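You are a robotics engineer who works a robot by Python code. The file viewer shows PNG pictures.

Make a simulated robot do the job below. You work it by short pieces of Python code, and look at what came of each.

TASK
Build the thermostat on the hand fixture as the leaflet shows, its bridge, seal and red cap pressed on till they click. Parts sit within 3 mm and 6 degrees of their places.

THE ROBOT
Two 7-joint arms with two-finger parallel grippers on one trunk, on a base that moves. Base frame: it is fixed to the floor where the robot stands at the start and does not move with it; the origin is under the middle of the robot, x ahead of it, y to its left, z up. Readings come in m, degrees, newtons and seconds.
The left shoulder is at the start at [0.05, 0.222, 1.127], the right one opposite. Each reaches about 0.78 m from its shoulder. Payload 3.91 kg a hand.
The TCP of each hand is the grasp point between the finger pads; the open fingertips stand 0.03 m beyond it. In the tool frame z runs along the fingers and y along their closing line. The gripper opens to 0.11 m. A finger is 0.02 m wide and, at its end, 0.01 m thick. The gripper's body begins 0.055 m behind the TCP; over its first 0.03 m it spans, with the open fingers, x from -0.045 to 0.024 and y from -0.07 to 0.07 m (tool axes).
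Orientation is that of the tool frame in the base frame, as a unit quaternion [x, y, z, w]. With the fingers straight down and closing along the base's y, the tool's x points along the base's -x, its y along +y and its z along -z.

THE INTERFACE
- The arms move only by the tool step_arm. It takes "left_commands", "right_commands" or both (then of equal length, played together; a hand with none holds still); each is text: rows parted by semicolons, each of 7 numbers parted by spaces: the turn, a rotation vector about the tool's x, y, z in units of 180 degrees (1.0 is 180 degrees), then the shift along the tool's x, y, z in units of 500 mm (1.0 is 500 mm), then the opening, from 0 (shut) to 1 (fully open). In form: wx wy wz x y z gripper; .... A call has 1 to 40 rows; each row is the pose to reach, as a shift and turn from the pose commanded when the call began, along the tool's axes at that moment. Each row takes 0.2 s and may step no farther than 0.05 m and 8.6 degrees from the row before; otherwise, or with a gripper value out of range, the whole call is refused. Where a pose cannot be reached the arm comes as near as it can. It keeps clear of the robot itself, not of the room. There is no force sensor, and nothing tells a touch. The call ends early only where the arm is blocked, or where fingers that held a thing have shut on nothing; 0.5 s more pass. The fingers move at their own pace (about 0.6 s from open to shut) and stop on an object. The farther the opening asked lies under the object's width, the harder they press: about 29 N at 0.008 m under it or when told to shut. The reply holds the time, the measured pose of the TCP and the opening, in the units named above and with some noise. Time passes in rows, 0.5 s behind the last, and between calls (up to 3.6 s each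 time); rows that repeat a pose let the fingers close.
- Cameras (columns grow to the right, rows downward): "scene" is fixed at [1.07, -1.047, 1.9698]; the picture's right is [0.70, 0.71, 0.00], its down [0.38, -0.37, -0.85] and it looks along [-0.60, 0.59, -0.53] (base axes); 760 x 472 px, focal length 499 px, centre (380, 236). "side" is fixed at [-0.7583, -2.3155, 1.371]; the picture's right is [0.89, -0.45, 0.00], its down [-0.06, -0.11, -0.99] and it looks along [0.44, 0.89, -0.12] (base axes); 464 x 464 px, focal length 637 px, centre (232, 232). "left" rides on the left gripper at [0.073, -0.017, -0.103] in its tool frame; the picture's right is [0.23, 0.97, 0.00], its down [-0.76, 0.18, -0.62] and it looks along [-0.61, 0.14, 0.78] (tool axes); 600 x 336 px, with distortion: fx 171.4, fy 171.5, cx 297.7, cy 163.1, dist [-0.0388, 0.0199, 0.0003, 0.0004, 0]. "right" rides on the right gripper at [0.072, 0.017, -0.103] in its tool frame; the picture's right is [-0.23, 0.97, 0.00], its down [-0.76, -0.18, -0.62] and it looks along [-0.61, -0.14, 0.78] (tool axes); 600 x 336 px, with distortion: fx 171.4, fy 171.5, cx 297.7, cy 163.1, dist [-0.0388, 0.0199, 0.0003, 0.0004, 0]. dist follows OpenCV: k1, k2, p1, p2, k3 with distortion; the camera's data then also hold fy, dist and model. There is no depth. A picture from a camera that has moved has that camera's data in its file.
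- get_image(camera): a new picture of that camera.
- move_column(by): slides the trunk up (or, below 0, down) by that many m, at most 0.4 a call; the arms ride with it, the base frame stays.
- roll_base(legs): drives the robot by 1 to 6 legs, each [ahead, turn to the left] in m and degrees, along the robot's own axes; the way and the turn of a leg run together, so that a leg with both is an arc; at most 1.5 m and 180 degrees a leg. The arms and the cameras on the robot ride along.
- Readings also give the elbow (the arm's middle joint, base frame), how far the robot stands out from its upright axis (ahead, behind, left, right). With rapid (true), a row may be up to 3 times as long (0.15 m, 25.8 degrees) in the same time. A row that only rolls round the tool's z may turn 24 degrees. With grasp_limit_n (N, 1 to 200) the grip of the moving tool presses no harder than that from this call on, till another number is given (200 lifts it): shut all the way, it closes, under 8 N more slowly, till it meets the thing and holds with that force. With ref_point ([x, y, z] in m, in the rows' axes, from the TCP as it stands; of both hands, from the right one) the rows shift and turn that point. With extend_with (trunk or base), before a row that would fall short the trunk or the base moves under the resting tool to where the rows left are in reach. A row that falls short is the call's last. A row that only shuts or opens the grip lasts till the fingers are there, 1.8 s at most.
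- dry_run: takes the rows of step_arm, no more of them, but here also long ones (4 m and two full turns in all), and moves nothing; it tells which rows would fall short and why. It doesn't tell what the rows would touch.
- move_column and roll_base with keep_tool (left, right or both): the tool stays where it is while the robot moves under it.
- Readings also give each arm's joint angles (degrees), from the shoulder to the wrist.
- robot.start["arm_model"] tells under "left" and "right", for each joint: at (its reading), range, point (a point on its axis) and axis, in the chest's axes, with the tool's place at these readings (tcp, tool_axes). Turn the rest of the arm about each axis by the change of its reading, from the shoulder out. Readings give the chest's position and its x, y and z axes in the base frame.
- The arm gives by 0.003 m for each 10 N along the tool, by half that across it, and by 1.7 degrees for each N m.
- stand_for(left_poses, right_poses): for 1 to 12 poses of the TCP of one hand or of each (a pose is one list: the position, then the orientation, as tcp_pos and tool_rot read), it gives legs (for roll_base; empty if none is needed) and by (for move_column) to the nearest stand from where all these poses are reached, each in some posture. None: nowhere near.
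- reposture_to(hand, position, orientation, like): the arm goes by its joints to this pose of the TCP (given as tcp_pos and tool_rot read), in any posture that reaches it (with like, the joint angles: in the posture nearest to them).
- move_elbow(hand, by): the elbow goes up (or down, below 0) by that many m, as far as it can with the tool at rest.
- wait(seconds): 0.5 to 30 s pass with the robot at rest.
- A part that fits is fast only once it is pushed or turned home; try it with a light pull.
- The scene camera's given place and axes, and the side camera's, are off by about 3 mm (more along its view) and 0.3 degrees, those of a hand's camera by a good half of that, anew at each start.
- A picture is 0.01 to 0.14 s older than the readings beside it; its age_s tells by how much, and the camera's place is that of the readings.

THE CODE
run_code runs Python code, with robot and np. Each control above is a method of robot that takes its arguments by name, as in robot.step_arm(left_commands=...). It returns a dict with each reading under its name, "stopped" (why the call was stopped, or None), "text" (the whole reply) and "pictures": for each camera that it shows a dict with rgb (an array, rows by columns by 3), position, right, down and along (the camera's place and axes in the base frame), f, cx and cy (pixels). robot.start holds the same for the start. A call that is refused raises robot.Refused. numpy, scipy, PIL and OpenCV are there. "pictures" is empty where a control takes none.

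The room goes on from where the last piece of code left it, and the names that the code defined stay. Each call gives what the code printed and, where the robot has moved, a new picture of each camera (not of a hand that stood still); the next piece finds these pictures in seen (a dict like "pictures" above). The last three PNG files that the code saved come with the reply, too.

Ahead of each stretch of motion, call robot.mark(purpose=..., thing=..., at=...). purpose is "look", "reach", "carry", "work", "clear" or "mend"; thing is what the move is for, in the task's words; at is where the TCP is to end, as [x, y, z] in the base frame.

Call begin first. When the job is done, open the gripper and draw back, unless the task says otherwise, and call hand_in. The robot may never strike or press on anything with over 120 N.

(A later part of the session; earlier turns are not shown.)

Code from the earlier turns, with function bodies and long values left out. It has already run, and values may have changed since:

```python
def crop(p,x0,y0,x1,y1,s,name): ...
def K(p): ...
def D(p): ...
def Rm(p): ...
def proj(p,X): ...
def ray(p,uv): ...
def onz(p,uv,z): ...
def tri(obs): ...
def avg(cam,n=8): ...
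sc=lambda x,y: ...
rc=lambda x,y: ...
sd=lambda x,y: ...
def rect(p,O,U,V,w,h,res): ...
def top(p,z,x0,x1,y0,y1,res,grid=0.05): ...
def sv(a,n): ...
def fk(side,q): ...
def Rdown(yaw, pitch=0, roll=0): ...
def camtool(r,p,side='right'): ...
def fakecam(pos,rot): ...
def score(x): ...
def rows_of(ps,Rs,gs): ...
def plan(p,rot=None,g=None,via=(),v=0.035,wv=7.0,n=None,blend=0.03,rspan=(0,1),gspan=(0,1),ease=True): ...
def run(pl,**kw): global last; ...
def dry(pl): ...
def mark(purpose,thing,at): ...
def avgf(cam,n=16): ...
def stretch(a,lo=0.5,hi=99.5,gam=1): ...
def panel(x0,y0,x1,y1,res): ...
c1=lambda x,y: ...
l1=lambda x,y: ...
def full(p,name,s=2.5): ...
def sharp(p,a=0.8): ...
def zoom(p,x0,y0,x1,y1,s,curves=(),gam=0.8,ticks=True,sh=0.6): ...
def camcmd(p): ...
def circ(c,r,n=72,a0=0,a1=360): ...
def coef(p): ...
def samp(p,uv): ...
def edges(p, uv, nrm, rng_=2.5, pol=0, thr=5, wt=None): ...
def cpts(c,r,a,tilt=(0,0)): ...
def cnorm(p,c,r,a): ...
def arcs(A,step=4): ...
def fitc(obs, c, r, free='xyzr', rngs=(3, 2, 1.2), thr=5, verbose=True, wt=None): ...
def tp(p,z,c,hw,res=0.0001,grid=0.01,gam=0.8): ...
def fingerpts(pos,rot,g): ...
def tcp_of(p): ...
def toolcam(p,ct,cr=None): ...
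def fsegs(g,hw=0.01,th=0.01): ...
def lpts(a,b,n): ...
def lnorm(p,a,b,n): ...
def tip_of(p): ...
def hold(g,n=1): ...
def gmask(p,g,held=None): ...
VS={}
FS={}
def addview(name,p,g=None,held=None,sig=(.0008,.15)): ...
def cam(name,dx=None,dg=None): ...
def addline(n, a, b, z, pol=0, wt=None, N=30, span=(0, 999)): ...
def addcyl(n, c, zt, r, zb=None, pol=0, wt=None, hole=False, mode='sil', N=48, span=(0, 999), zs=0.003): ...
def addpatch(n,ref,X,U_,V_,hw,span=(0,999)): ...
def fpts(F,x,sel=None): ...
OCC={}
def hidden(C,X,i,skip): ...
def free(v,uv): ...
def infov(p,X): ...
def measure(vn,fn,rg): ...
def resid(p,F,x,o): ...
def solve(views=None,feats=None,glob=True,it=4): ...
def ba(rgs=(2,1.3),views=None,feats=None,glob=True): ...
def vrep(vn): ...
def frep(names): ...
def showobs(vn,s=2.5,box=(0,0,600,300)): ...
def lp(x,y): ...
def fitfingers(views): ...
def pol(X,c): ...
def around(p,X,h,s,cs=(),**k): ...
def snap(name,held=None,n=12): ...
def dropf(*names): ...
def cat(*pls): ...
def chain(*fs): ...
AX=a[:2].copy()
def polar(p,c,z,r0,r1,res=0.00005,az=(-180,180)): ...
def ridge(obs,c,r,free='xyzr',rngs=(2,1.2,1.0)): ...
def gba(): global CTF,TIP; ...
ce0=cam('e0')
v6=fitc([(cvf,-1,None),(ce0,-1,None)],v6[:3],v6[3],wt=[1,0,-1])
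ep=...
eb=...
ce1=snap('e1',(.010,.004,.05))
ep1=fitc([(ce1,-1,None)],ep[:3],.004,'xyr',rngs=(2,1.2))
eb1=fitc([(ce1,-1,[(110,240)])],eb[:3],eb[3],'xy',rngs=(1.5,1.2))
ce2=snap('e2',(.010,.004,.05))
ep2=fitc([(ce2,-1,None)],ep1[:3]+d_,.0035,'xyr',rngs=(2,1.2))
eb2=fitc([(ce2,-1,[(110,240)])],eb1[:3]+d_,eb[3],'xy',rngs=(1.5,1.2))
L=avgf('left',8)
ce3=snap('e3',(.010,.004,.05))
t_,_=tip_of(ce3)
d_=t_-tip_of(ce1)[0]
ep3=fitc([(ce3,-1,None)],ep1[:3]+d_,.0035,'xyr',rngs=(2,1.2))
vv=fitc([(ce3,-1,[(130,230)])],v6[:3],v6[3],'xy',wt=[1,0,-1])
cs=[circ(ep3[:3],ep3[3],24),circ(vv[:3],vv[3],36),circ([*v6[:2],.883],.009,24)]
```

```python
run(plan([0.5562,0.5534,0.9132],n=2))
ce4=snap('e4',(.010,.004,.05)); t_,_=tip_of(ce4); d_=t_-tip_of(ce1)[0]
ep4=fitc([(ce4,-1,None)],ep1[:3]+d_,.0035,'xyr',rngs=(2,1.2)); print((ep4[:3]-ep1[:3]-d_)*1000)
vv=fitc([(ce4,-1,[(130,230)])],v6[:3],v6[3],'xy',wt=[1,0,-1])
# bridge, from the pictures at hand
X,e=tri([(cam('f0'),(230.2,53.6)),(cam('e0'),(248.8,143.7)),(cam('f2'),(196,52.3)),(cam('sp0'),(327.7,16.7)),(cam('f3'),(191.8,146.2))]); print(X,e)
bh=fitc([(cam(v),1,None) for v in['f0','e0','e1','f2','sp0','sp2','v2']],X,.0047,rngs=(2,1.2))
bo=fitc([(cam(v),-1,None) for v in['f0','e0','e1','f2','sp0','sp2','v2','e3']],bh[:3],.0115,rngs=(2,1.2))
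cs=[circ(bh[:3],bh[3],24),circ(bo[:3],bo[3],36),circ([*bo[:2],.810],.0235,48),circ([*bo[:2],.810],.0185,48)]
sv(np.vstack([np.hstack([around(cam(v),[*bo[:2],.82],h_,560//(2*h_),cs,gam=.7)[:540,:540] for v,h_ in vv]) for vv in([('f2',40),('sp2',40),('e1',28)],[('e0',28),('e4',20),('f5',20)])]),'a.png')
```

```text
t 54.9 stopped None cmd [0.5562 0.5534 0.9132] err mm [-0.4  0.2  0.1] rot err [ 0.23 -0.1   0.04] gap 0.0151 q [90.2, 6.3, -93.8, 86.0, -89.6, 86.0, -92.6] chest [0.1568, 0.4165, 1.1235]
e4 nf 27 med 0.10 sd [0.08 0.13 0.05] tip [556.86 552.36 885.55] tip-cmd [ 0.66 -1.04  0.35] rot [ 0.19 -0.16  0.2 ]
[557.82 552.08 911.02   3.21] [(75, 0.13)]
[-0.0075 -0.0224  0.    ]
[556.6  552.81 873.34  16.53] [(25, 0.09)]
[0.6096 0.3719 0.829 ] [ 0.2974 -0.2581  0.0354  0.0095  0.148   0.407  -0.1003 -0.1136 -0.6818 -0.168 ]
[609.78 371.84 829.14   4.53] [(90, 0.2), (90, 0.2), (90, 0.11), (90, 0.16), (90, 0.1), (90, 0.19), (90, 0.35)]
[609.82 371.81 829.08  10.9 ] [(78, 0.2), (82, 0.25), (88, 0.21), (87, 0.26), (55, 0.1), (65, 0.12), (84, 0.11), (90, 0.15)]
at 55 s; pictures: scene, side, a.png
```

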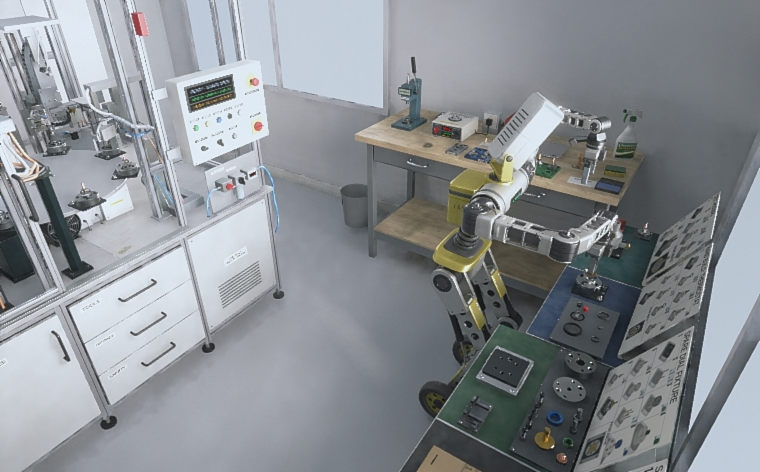

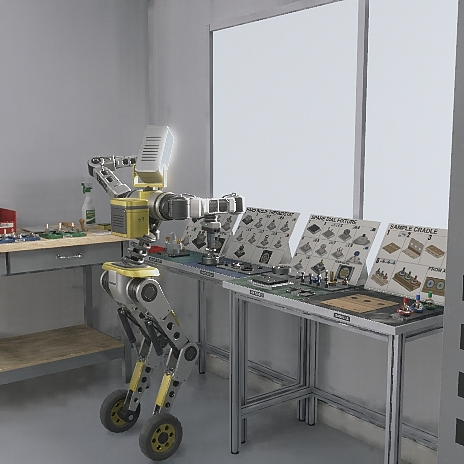

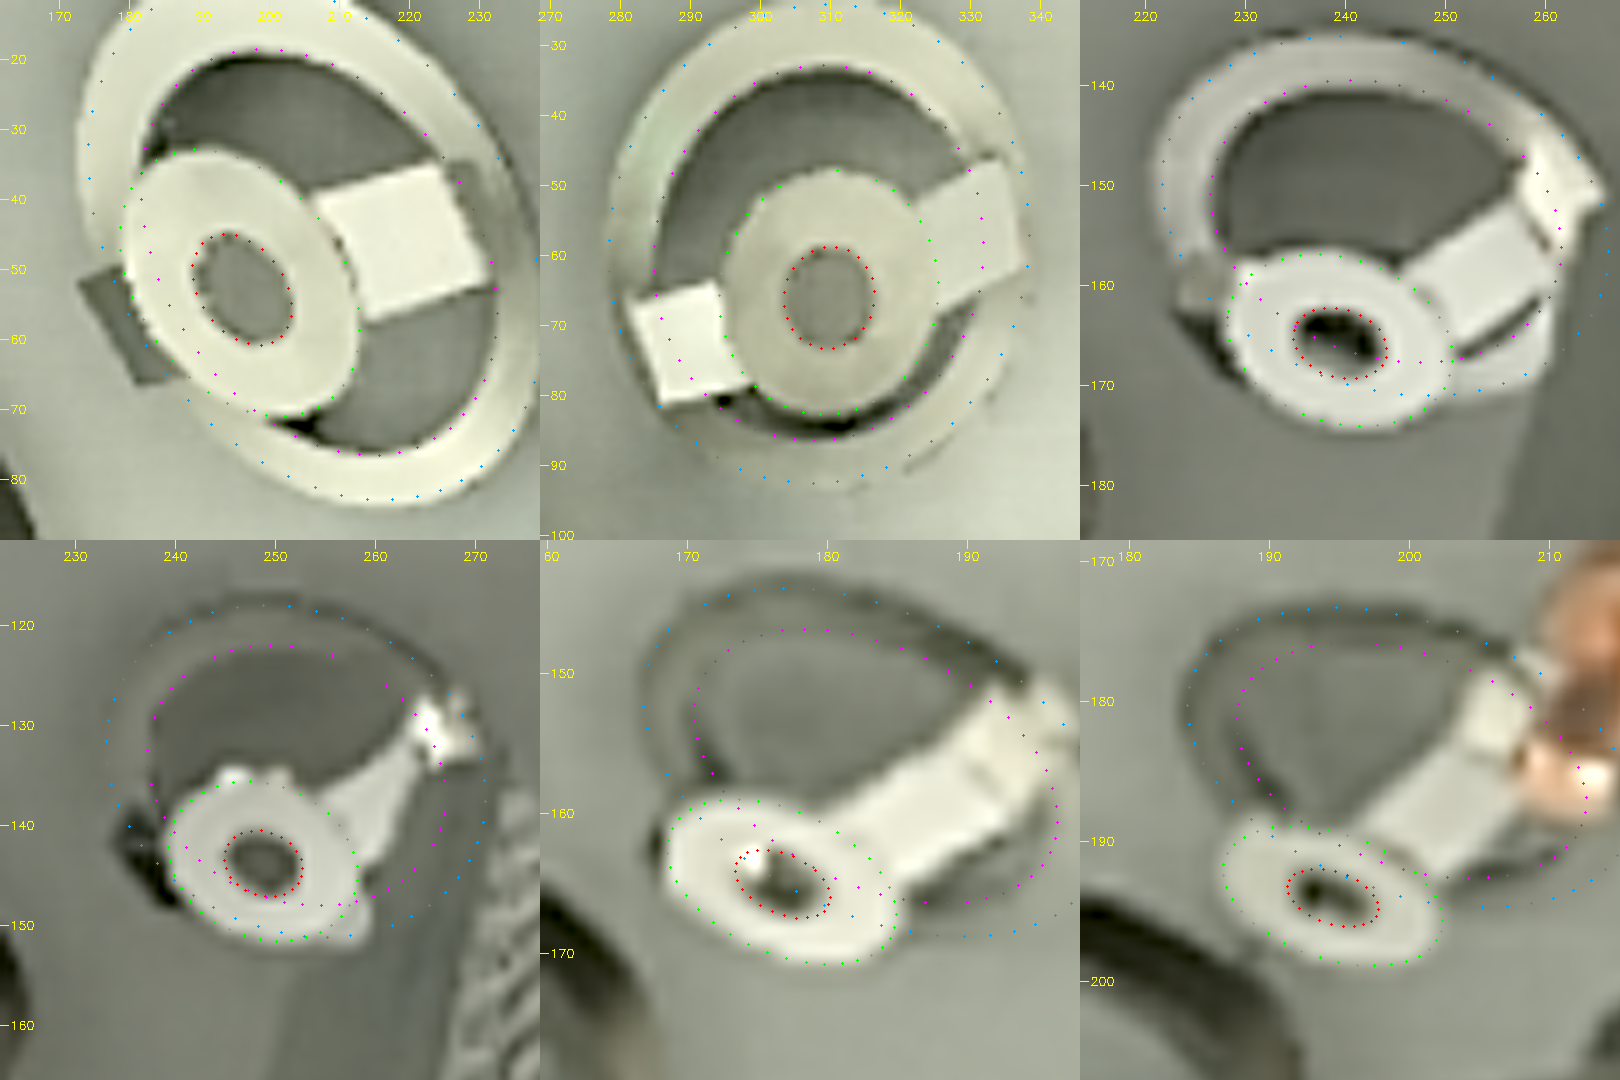

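```python
kn=[]
for a_,b_ in [((224.5,37),(334,46)),((231.5,53.5),(337.7,62)),((172.7,52),(281.5,66)),((181,66.5),(285.8,81.2))]:
    X,e=tri([(cam('f2'),a_),(cam('sp2'),b_)]); kn.append(X); print(pol(X,bo),e)
d=(kn[0]+kn[1]-kn[2]-kn[3])/2; print('arm azimuth',np.degrees(np.arctan2(d[1],d[0])),'width',np.linalg.norm(d))
print('ring out'); br=fitc([(cam('f2'),-1,[(-50,60),(130,240)]),(cam('sp2'),-1,[(130,260)]),(cam('sp0'),-1,[(-50,60)]),(cam('e1'),-1,[(130,260)]),(cam('f0'),-1,[(-50,60)])],[*bo[:2],.8105],.024,thr=3,rngs=(2,1.2))
print('ring in'); bi=fitc([(cam('f2'),1,[(-20,60),(130,220)]),(cam('sp2'),1,[(130,260),(-50,60)]),(cam('sp0'),1,[(-50,60)]),(cam('e1'),1,[(130,260)]),(cam('f0'),1,[(130,230)])],[*bo[:2],.8105],.0185,thr=3,rngs=(2,1.2))
print('flange out'); fa=fitc([(cam('e1'),-1,[(10,70),(-75,-45)]),(cam('v6'),-1,[(-25,30)]),(cam('e0'),-1,[(20,140)]),(cam('f7'),-1,[(-90,40)]),(cam('v2'),-1,[(0,40)])],[.5573,.5528,.878],.027)
print('rim in'); fr=fitc([(cam('e1'),1,[(-30,70)]),(cam('v6'),1,[(-40,30)]),(cam('e0'),1,[(-20,70)]),(cam('f7'),1,[(-70,60)]),(cam('v2'),1,[(-20,70)])],fa[:3],.0247,rngs=(1.5,1.2))
sv(np.vstack([polar(cam(v),fa,fa[2],.015,.032) for v in['e0','e1','f7']]),'a.png')
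```

```text
r 20.3 az 113.7 z 819.2 [ 0.1201 -0.8399 -0.0243  0.8753]
r 21.1 az 85.1 z 820.2 [ 0.0512 -0.3824 -0.0111  0.3955]
r 20.5 az -93.3 z 820.7 [ 0.1135 -0.8044 -0.0157  0.8569]
r 20.9 az -65.4 z 821.2 [-0.0545  0.4208  0.0082 -0.4427]
arm azimuth 99.96043525492858 width 0.040196231031968004
ring out
[609.75 371.78 810.84  24.01] [(56, 0.11), (32, 0.11), (28, 0.11), (33, 0.11), (26, 0.11)]
ring in
[609.82 371.82 810.79  18.36] [(43, 0.1), (61, 0.1), (28, 0.1), (33, 0.1), (25, 0.11)]
flange out
[557.61 552.7  877.26  27.08] [(23, 0.11), (14, 0.1), (30, 0.09), (31, 0.1), (10, 0.2)]
rim in
[557.67 552.68 875.96  25.31] [(22, 0.44), (18, 0.22), (20, 0.31), (33, 0.11), (22, 0.16)]
at 55 s; pictures: a.png
```

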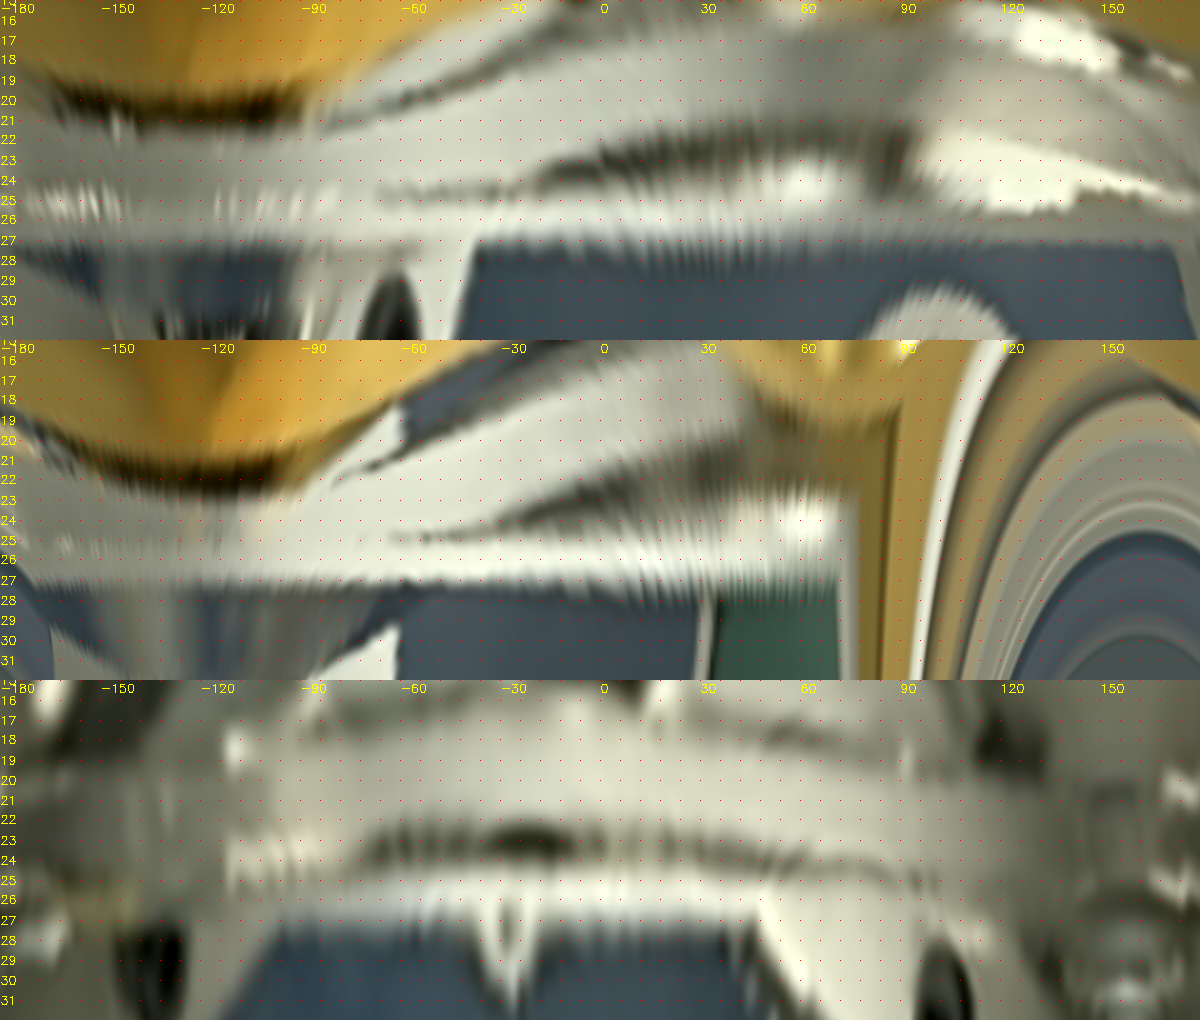

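```python
run(plan([0.5565,0.5535,0.9122],n=1))
ce5=snap('e5',(.010,.004,.05))
mark('clear','wax element',[0.5565,0.5535,0.955])
run(chain(lambda:hold(0.026),lambda:plan([0.5565,0.5535,0.955],g=0.045,v=0.02)))
OCC['pin']=(.557,.5525,.008,.88,.912,(len(VS),999))
ce6=snap('e6')
ep6=fitc([(ce6,-1,None)],[.5573,.5525,.911],.0035,'xyr',rngs=(2,1.2))
sv(zoom(ce6,255,80,340,160,11,[circ(ep6[:3],ep6[3],24),circ(v6[:3],v6[3],36),circ(fa[:3],fa[3])]),'a.png')
mark('reach','bridge',[0.6098,0.373,0.841])
run(plan([0.6097,0.3731,0.872],Rdown(10),0.058,via=[[0.575,0.49,0.955],[0.6097,0.3731,0.905]],v=0.035,blend=0.025))
cb0=snap('b0')
bh0=fitc([(cb0,1,None)],bh[:3],bh[3],'xyr',rngs=(2,1.2)); bo0=fitc([(cb0,-1,None)],bo[:3],bo[3],'xyr',rngs=(2,1.2))
def armlines(c,dz=0,az=100):
    u=np.array([np.cos(np.radians(az)),np.sin(np.radians(az)),0]); w_=np.array([-u[1],u[0],0]); c=np.array([c[0],c[1],dz])
    return np.vstack([lpts(c+s*u*.0201+t*w_*.005+[0,0,.8108],c+s*u*.0201+t*w_*.005+[0,0,.8203],6) for s in(-1,1) for t in(-1,1)])
cs=[circ(bh0[:3],bh0[3],24),circ(bo0[:3],bo0[3],36),circ(br[:3],br[3],48),armlines(bo)]
sv(np.hstack([zoom(cb0,260,90,335,160,12,cs),around(cam('f2'),[*bo[:2],.815],35,12,cs)]),'b.png')
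```

```text
t 55.3 stopped None cmd [0.5565 0.5535 0.9122] err mm [-0.7  0.1  0.6] rot err [ 0.23 -0.1  -0.07] gap 0.0152 q [90.2, 6.3, -93.9, 86.0, -89.6, 86.0, -92.5] chest [0.1567, 0.4165, 1.1235]
e5 nf 27 med 0.10 sd [0.08 0.13 0.05] tip [556.79 552.35 885.22] tip-cmd [ 0.29 -1.15  1.02] rot [ 0.2  -0.17  0.18]
t 56.8 stopped None cmd [0.5565 0.5535 0.955 ] err mm [-1.5  0.8  0.5] rot err [ 0.12 -0.11  0.04] gap 0.0447 q [95.8, 6.1, -91.9, 85.6, -84.2, 89.0, -92.9] chest [0.156, 0.4165, 1.118]
e6 nf 28 med 0.20 sd [0.11 0.19 0.06] tip [556.78 553.53 927.46] tip-cmd [0.28 0.03 0.46] rot [ 0.17 -0.15  0.22]
[557.63 553.04 911.     3.68] [(66, 0.2)]
t 59.1 stopped None cmd [0.6097 0.3731 0.872 ] err mm [0.7 1.2 0.5] rot err [ 0.25 -0.21  0.1 ] gap 0.0589 q [87.3, 38.7, -97.1, 103.6, -94.3, 81.8, -112.0] chest [0.156, 0.4164, 1.118]
b0 nf 14 med 0.20 sd [0.08 0.11 0.05] tip [610.1  372.61 844.49] tip-cmd [ 0.4  -0.49  0.49] rot [ 0.16 -0.3   0.25]
[609.48 371.85 829.14   4.42] [(90, 0.1)]
[609.45 371.78 829.08  10.74] [(64, 0.14)]
at 59 s; pictures: scene, right, side, a.png, b.png
```

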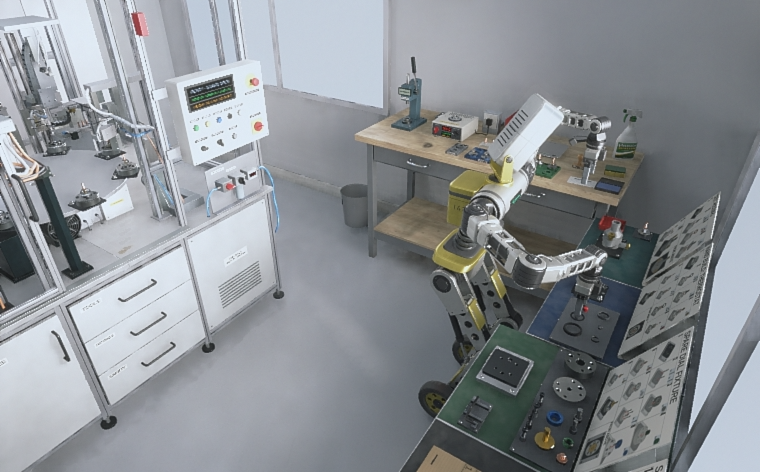

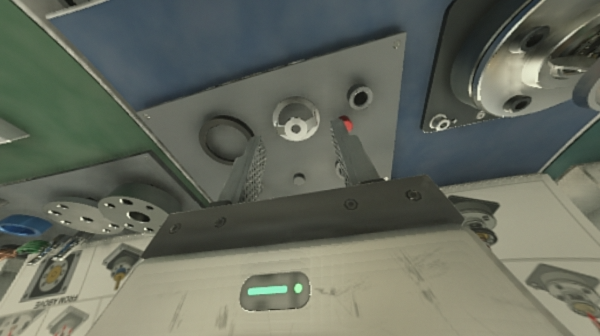

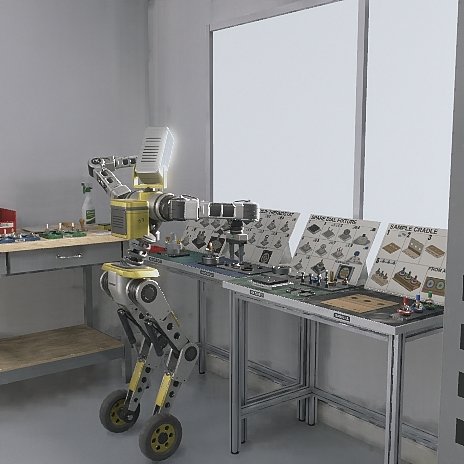

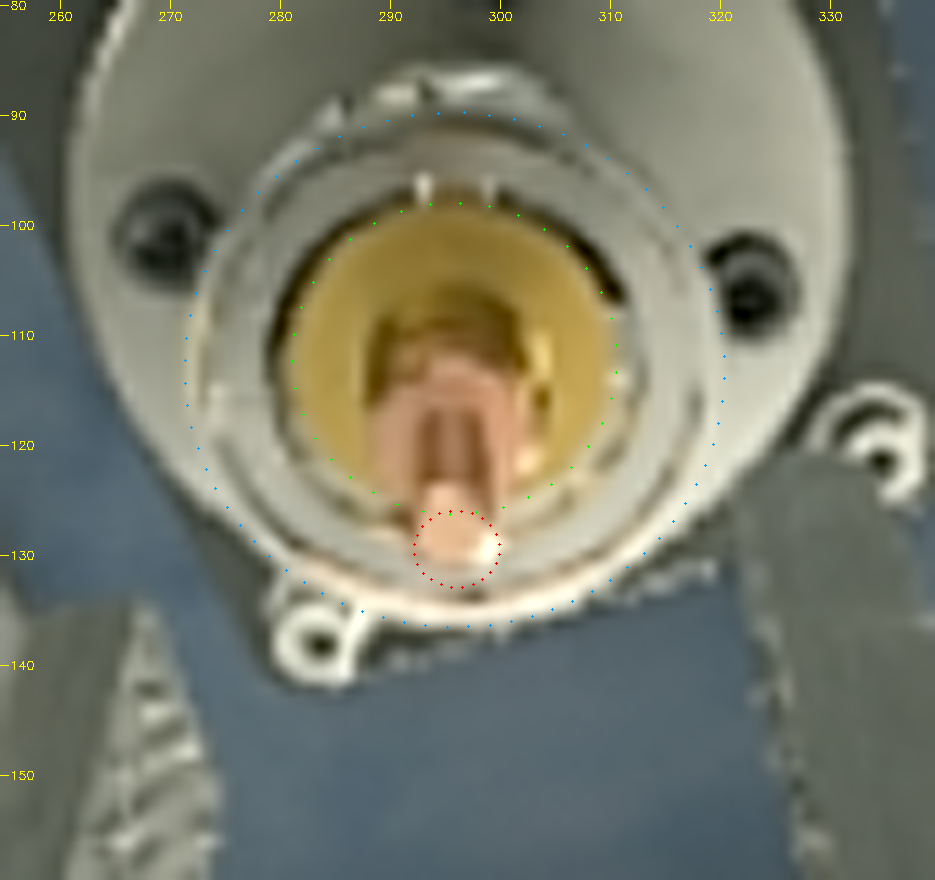

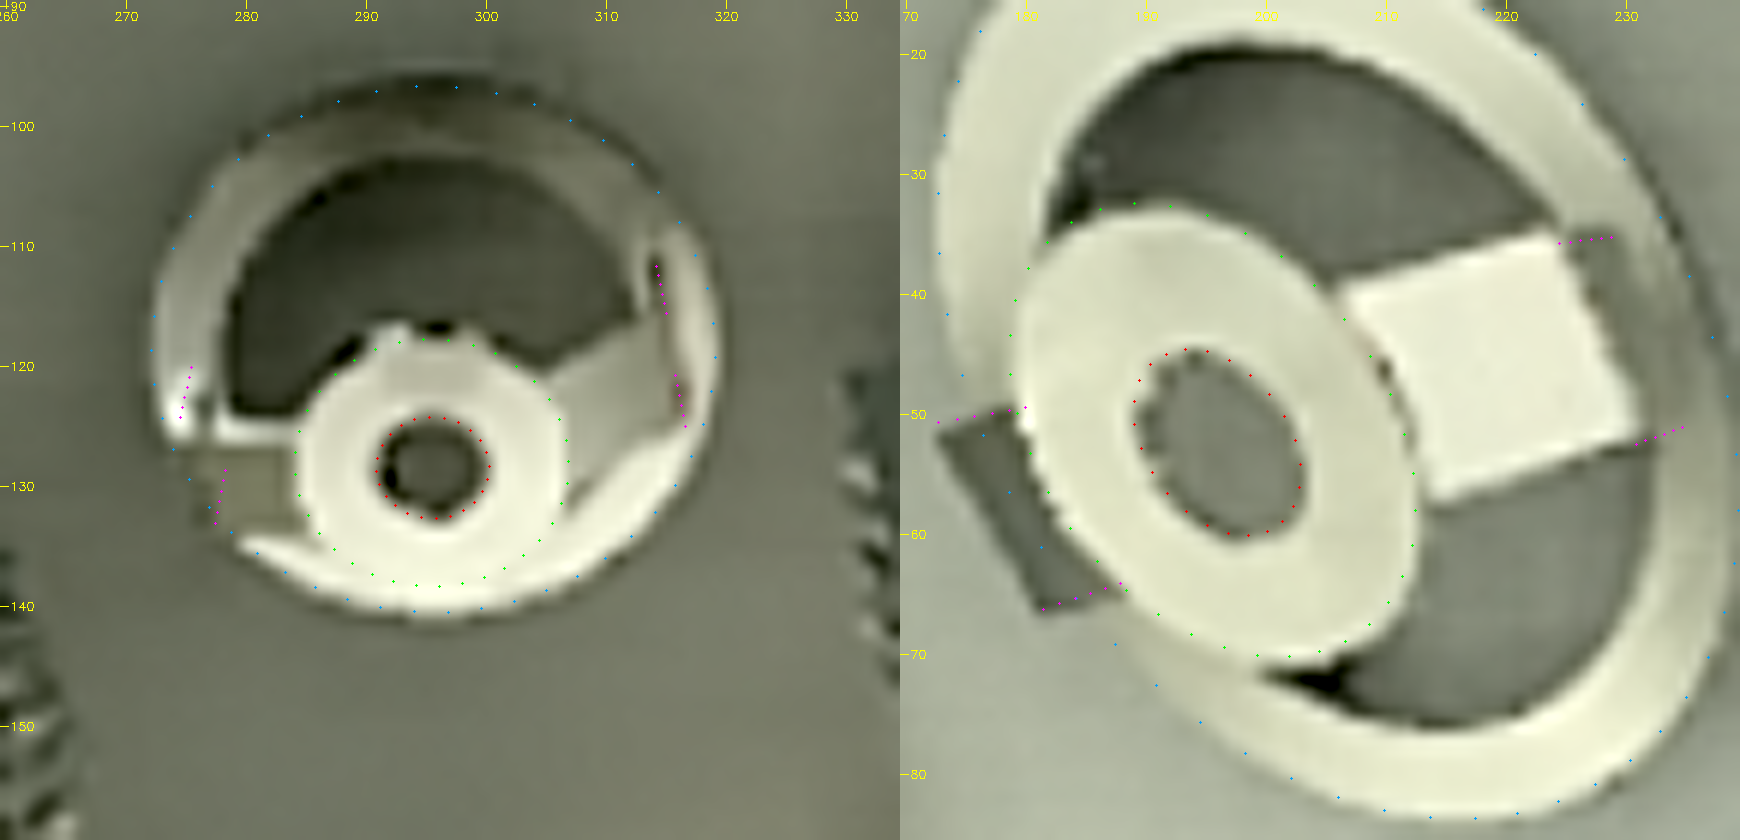

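```python
run(chain(lambda:plan([0.6094,0.3728,0.8410],Rdown(9.9),g=0.049,v=0.009,gspan=(0,.3)),lambda:hold(0.0)),grasp_limit_n=200)
cb1=snap('b1',(.025,.014,.035)); tb1,_=tip_of(cb1)
bh1=fitc([(cb1,1,None)],bh[:3],bh[3],'xyr',rngs=(2,1.2)); bo1=fitc([(cb1,-1,None)],bo[:3],bo[3],'xyr',rngs=(2,1.2))
bi1=fitc([(cb1,1,[(120,240)])],bi[:3],bi[3],'xy',rngs=(2,1.2),thr=3); br1=fitc([(cb1,-1,[(-50,45)])],br[:3],br[3],'xy',rngs=(2,1.2))
cs=[circ(bh1[:3],bh1[3],24),circ(bo1[:3],bo1[3],36),circ(br1[:3],br1[3],48),armlines(bo1)]
sv(np.hstack([zoom(cb1,255,100,340,175,10),zoom(cb1,255,100,340,175,10,cs)]),'b.png')
```

```text
t 61.4 stopped None cmd [0.6094 0.3728 0.841 ] err mm [-1.   0.2  0.4] rot err [ 0.14 -0.33  0.31] gap 0.0421 q [84.7, 38.0, -99.9, 102.3, -97.1, 78.0, -112.0] chest [0.156, 0.4164, 1.1184]
b1 nf 9 med 0.21 sd [0.15 0.17 0.06] tip [609.77 372.   812.55] tip-cmd [ 0.37 -0.8  -0.45] rot [ 0.04 -0.39  0.38]
[609.33 371.79 829.14   4.41] [(90, 0.1)]
[609.59 371.76 829.08  10.93] [(62, 0.2)]
[609.55 371.78 810.79  18.36] [(28, 0.12)]
[609.93 371.6  810.84  24.01] [(22, 0.13)]
at 61 s; pictures: scene, right, side, b.png
```

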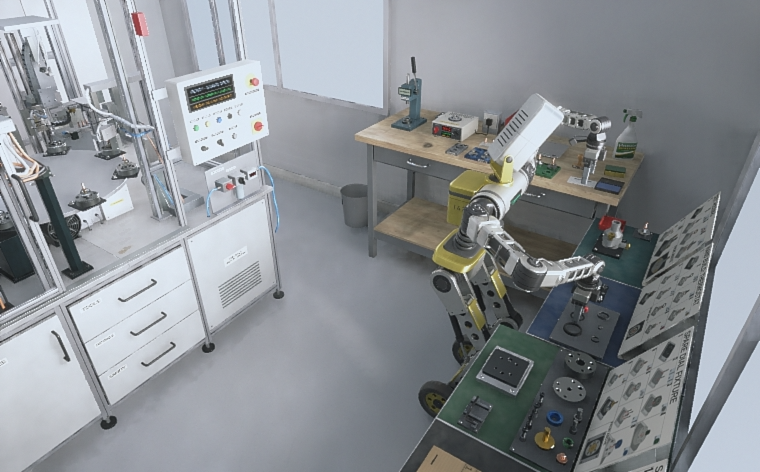

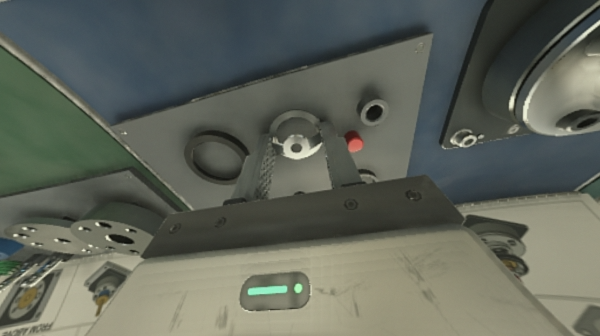

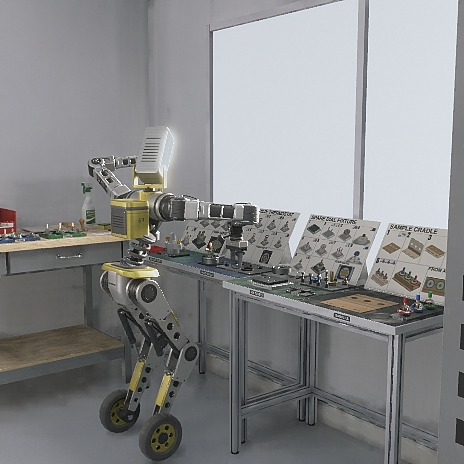

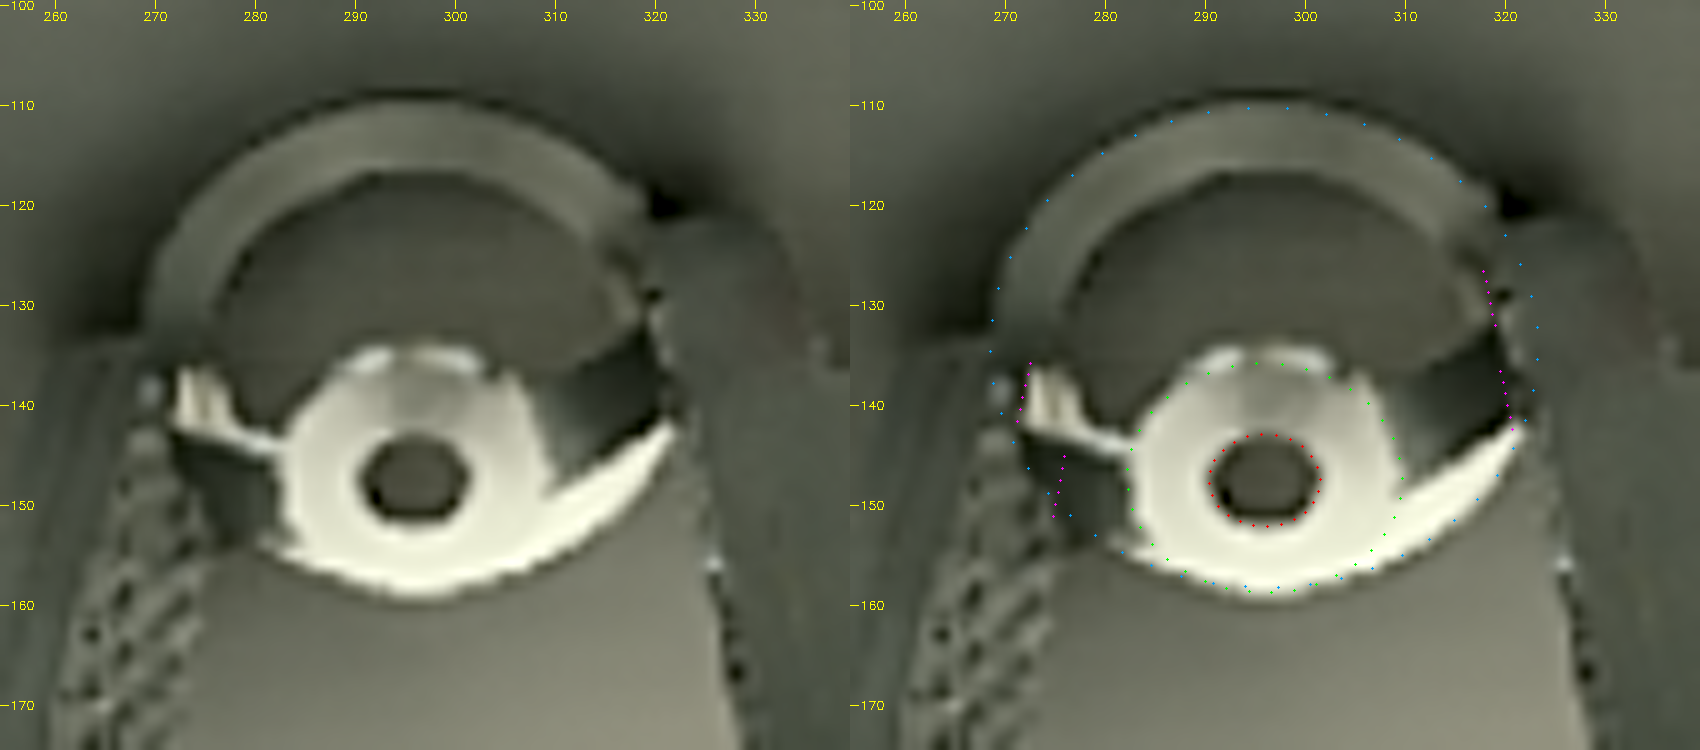

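```python
mark('carry','bridge',[0.5573,0.5535,0.908])
run(plan([0.568,0.508,0.955],Rdown(11.4),via=[[0.6094,0.3728,0.915],[0.580,0.47,0.955]],v=0.032,blend=0.04,rspan=(.3,1)))
cb2=snap('b2',(.025,.014,.035)); t_,_=tip_of(cb2); d_=t_-tb1
bh2=fitc([(cb2,1,None)],bh1[:3]+d_,bh[3],'xyr',rngs=(2,1.2)); print((bh2[:3]-bh1[:3]-d_)*1000)
br2=fitc([(cb2,-1,[(-50,45)])],br1[:3]+d_,br[3],'xy',rngs=(2,1.2)); print((br2[:3]-br1[:3]-d_)*1000)
cs=[circ([.557,.5523,.9115],.0035,24),circ([.557,.5523,.8934],.008,24),circ(v6[:3],v6[3],36),circ(fa[:3],fa[3])]
sv(np.hstack([around(cb2,[*AX,.89],36,12),around(cb2,[*AX,.89],36,12,cs)]),'b.png')
```

```text
t 63.6 stopped None cmd [0.568 0.508 0.955] err mm [-1.8  0.8 -0.3] rot err [-0.09 -0.24 -0.38] gap 0.0421 q [95.9, 14.8, -92.0, 93.2, -84.5, 89.3, -100.0] chest [0.1569, 0.417, 1.1186]
b2 nf 28 med 0.11 sd [0.1  0.18 0.06] tip [567.71 507.17 926.97] tip-cmd [-0.29 -0.83 -0.03] rot [-0.11 -0.31 -0.14]
[567.31 506.99 943.57   4.45] [(90, 0.1)]
[0.0457 0.0357 0.    ]
[567.86 506.95 925.26  24.01] [(22, 0.15)]
[-0.0048  0.1727  0.    ]
at 64 s; pictures: scene, right, side, b.png
```

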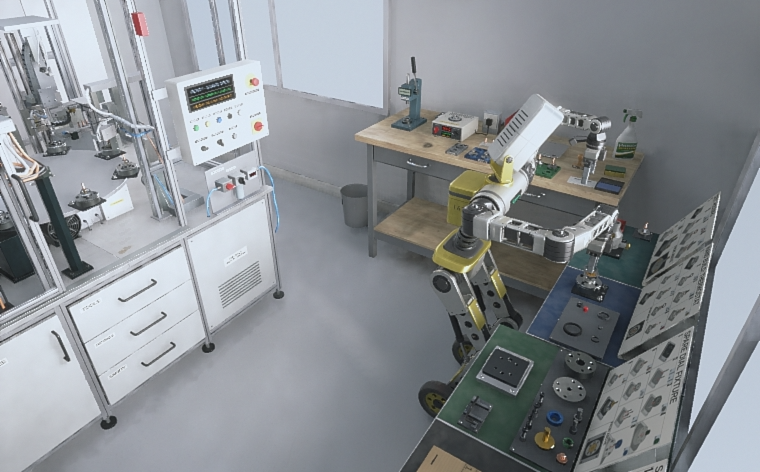

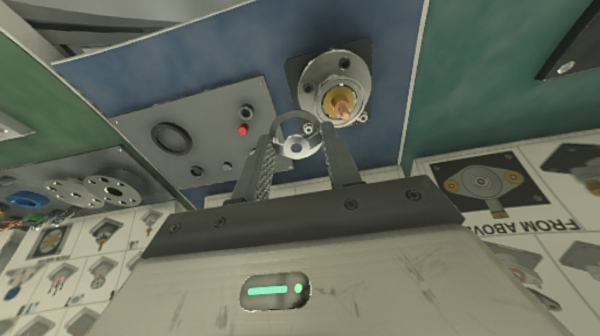

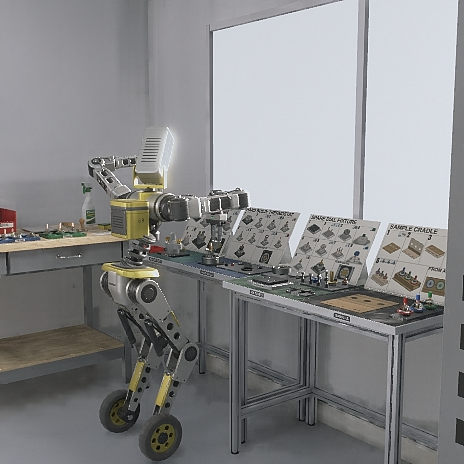

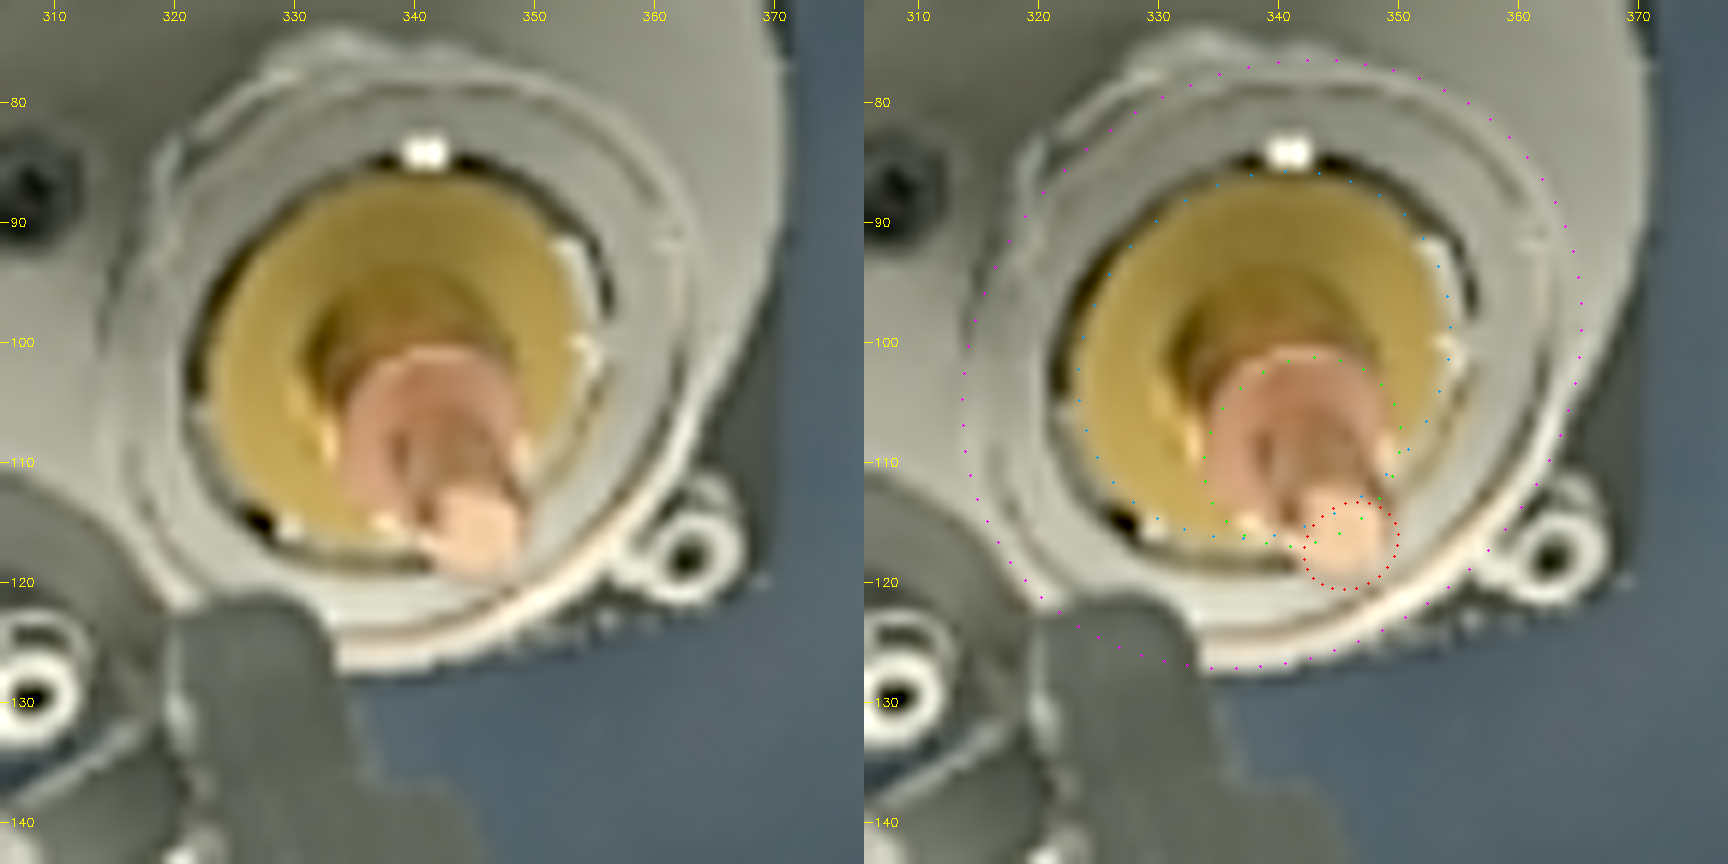

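```python
CW=[1,-1.7,.6]
ce6=cam('e6'); cb2=cam('b2')
e_=fitc([(cb2,-1,[(70,320)]),(ce6,-1,[(40,300)])],[.5565,.552,.8925],.0079,wt=CW,thr=2,rngs=(2,1.5))
for z in(.892,.8934):
    for p,A in[(cb2,[(70,320)]),(ce6,[(40,300)])]: fitc([(p,-1,A)],[.5565,.552,z],.0079,'xyr',wt=CW,thr=2,rngs=(2,1.5))
print('lum'); fitc([(cb2,-1,[(130,280)]),(ce6,-1,[(100,250)])],[.5565,.552,.8925],.0081,'xyz',rngs=(2,1.5))
print('valve'); fitc([(cb2,-1,[(60,340)]),(ce6,-1,[(20,320)])],v6[:3],v6[3],'xy',wt=[1,0,-1])
for z in(.909,.910,.9115): print(z,onz(cb2,(345.2,115.7),z),onz(ce6,(296,128.3),z))
print('rim'); fitc([(cb2,-1,[(0,50)]),(ce6,-1,[(-25,10)])],fa[:3],fa[3],'xy')
```

```text
[556.9  552.36 889.91   7.94] [(58, 0.31), (63, 0.47)]
[555.41 551.5  892.     7.99] [(55, 0.16)]
[556.01 552.25 892.     7.58] [(63, 0.44)]
[554.92 551.2  893.4    7.89] [(50, 0.17)]
[556.27 552.5  893.4    7.64] [(60, 0.25)]
lum
[558.6  552.95 886.39   8.1 ] [(38, 0.14), (37, 0.28)]
valve
[556.7  552.4  873.34  16.53] [(70, 0.1), (75, 0.1)]
0.909 [0.5568 0.552  0.909 ] [0.5574 0.553  0.909 ]
0.91 [0.5564 0.5517 0.91  ] [0.5569 0.5531 0.91  ]
0.9115 [0.5557 0.5513 0.9115] [0.5562 0.5532 0.9115]
rim
[557.7  552.83 877.26  27.08] [(13, 0.14), (9, 0.11)]
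at 64 s; pictures: none, as the robot has not moved
```

```python
run(plan([0.5572,0.5532,0.928],via=[[0.5572,0.5532,0.955]],v=0.018,blend=0.014))
def bstate(name):
    c=snap(name,(.025,.014,.035)); t_,_=tip_of(c); d_=t_-tb1
    h_=fitc([(c,1,None)],bh1[:3]+d_,bh1[3],'xy',rngs=(1.2,1.2),verbose=False)
    o_=fitc([(c,-1,[(-100,110)])],bo1[:3]+d_,bo1[3],'xy',rngs=(1.2,1.2),verbose=False)
    print('bridge axis',((t_+[-.0001,-.00025,-.00455])*1000).round(2),'hole shift',((h_[:3]-bh1[:3]-d_)*1000).round(2),'hub shift',((o_[:3]-bo1[:3]-d_)*1000).round(2))
    cs=[circ(bh1[:3]+d_,bh1[3],24),circ(bo1[:3]+d_,bo1[3],36),circ(br1[:3]+d_,br1[3],48),circ(fa[:3],fa[3])]
    sv(np.hstack([zoom(c,255,90,340,175,10),zoom(c,255,90,340,175,10,cs)]),'b.png'); return c
cb3=bstate('b3')
L=avgf('left',8); sv(around(L,[*AX,.89],40,11),'a.png')
```

```text
t 65.0 stopped None cmd [0.5572 0.5532 0.928 ] err mm [-0.9  0.6  0.8] rot err [ 0.01 -0.11 -0.26] gap 0.0421 q [93.1, 5.9, -93.7, 85.7, -86.8, 87.0, -98.8] chest [0.157, 0.4169, 1.1187]
b3 nf 27 med 0.11 sd [0.08 0.15 0.05] tip [557.46 553.04 900.4 ] tip-cmd [ 0.26 -0.16  0.4 ] rot [-0.08 -0.22 -0.12]
bridge axis [557.36 552.79 895.85] hole shift [0.16 0.07 0.  ] hub shift [0.25 0.2  0.  ]
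at 65 s; pictures: scene, right, side, b.png, a.png
```

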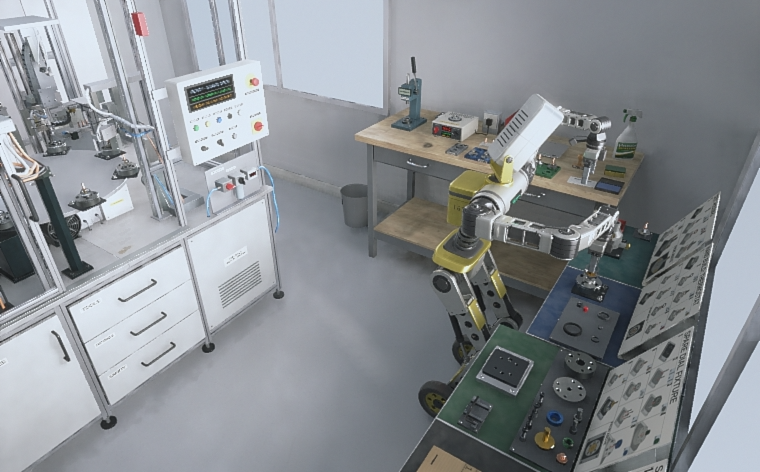

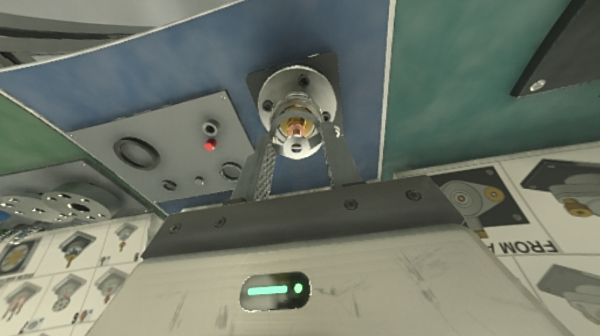

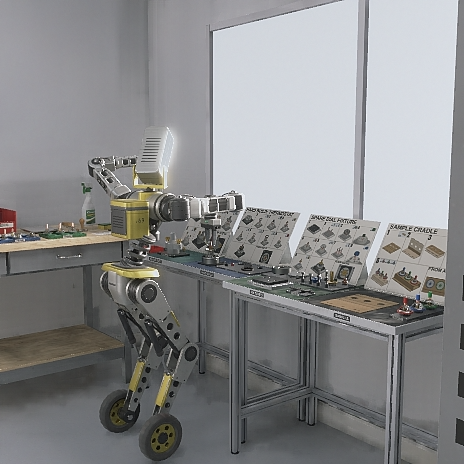

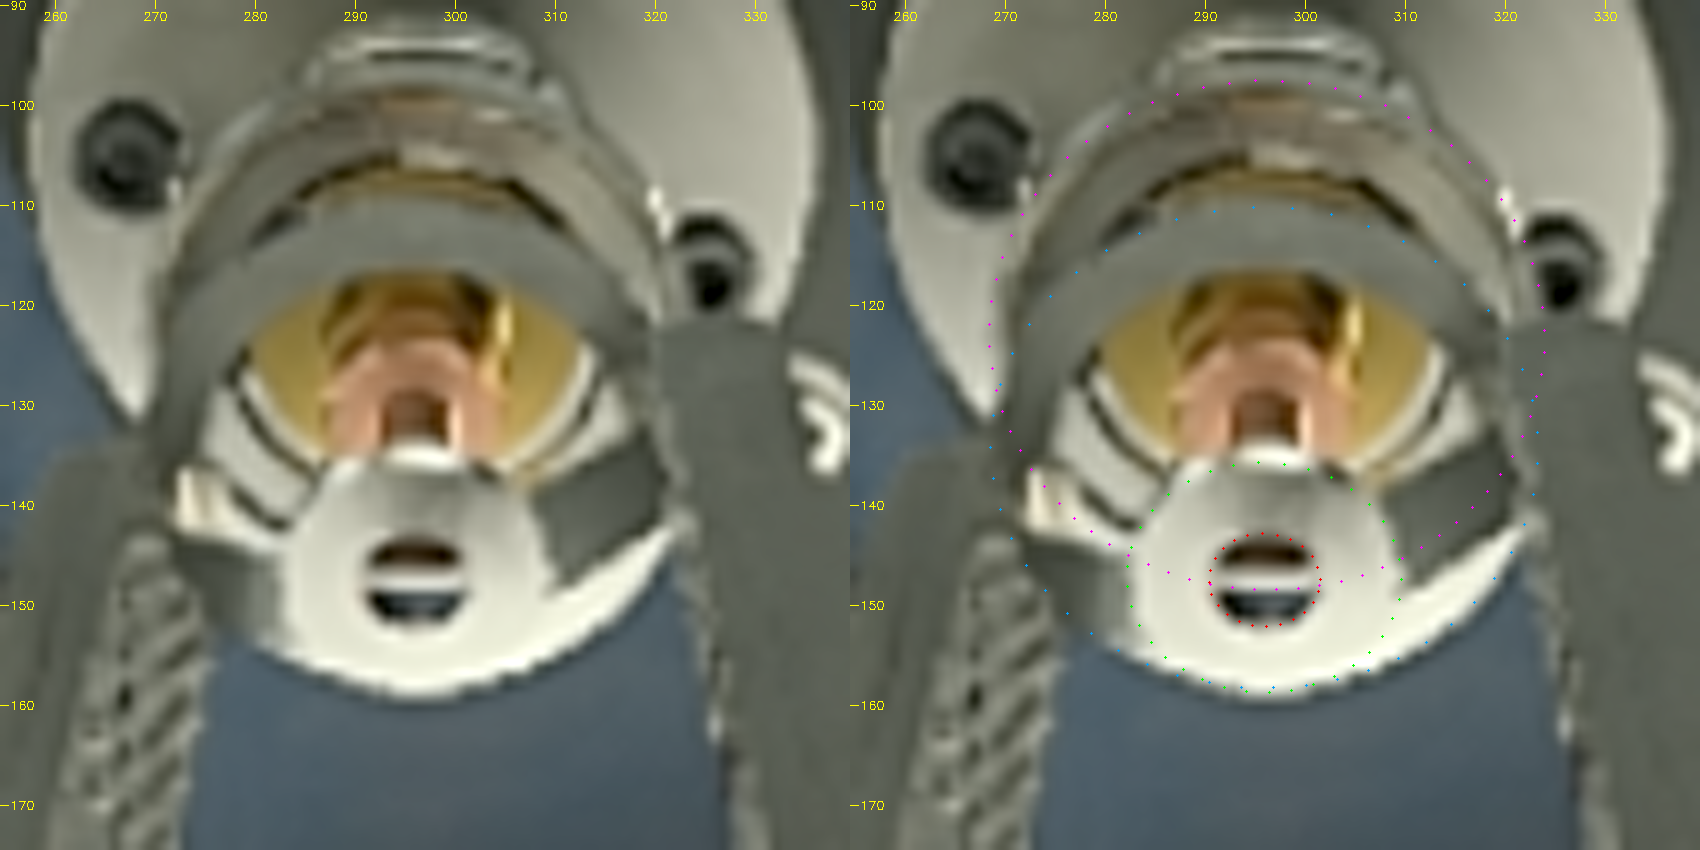

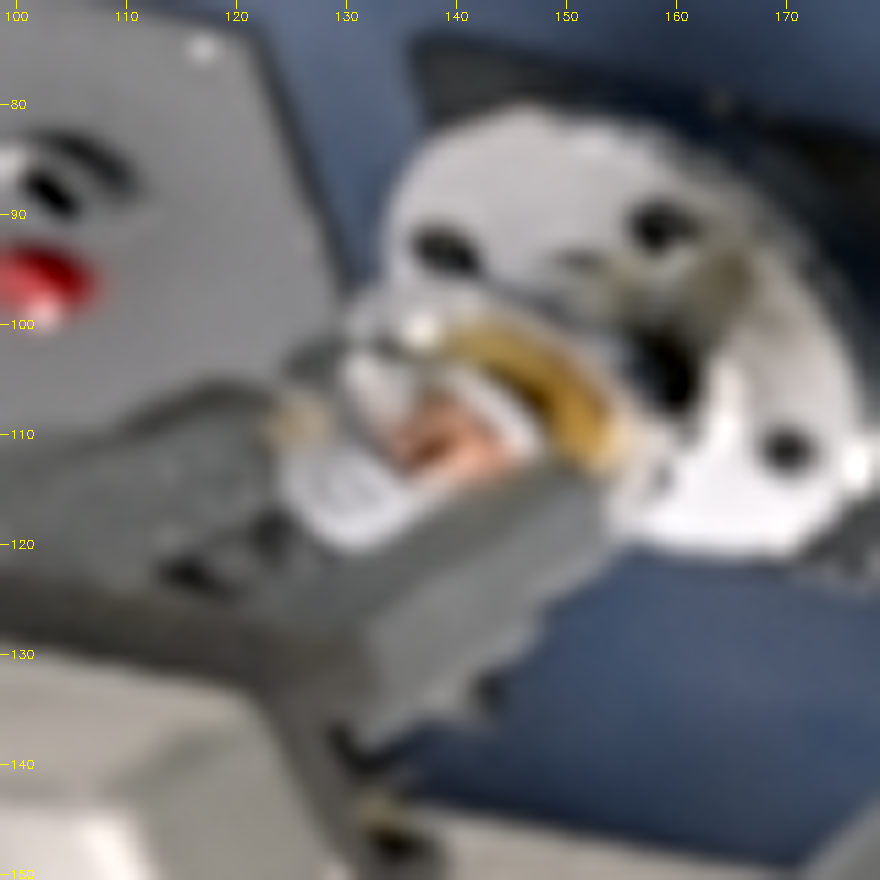

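```python
run(plan([0.5567,0.5532,0.918],via=[[0.5567,0.5532,0.926]],v=0.004,blend=0.001))
cb4=bstate('b4')
```

```text
t 66.0 stopped None cmd [0.5567 0.5532 0.918 ] err mm [-1.  -0.3  0.3] rot err [ 0.02 -0.23 -0.38] gap 0.0421 q [92.2, 6.0, -94.4, 85.9, -87.7, 86.0, -98.6] chest [0.157, 0.4169, 1.1186]
b4 nf 26 med 0.11 sd [0.08 0.14 0.05] tip [556.99 552.48 890.21] tip-cmd [ 0.29 -0.72  0.21] rot [-0.05 -0.27 -0.14]
bridge axis [556.89 552.23 885.66] hole shift [0.22 0.06 0.  ] hub shift [0.21 0.15 0.  ]
at 66 s; pictures: scene, right, side, b.png
```

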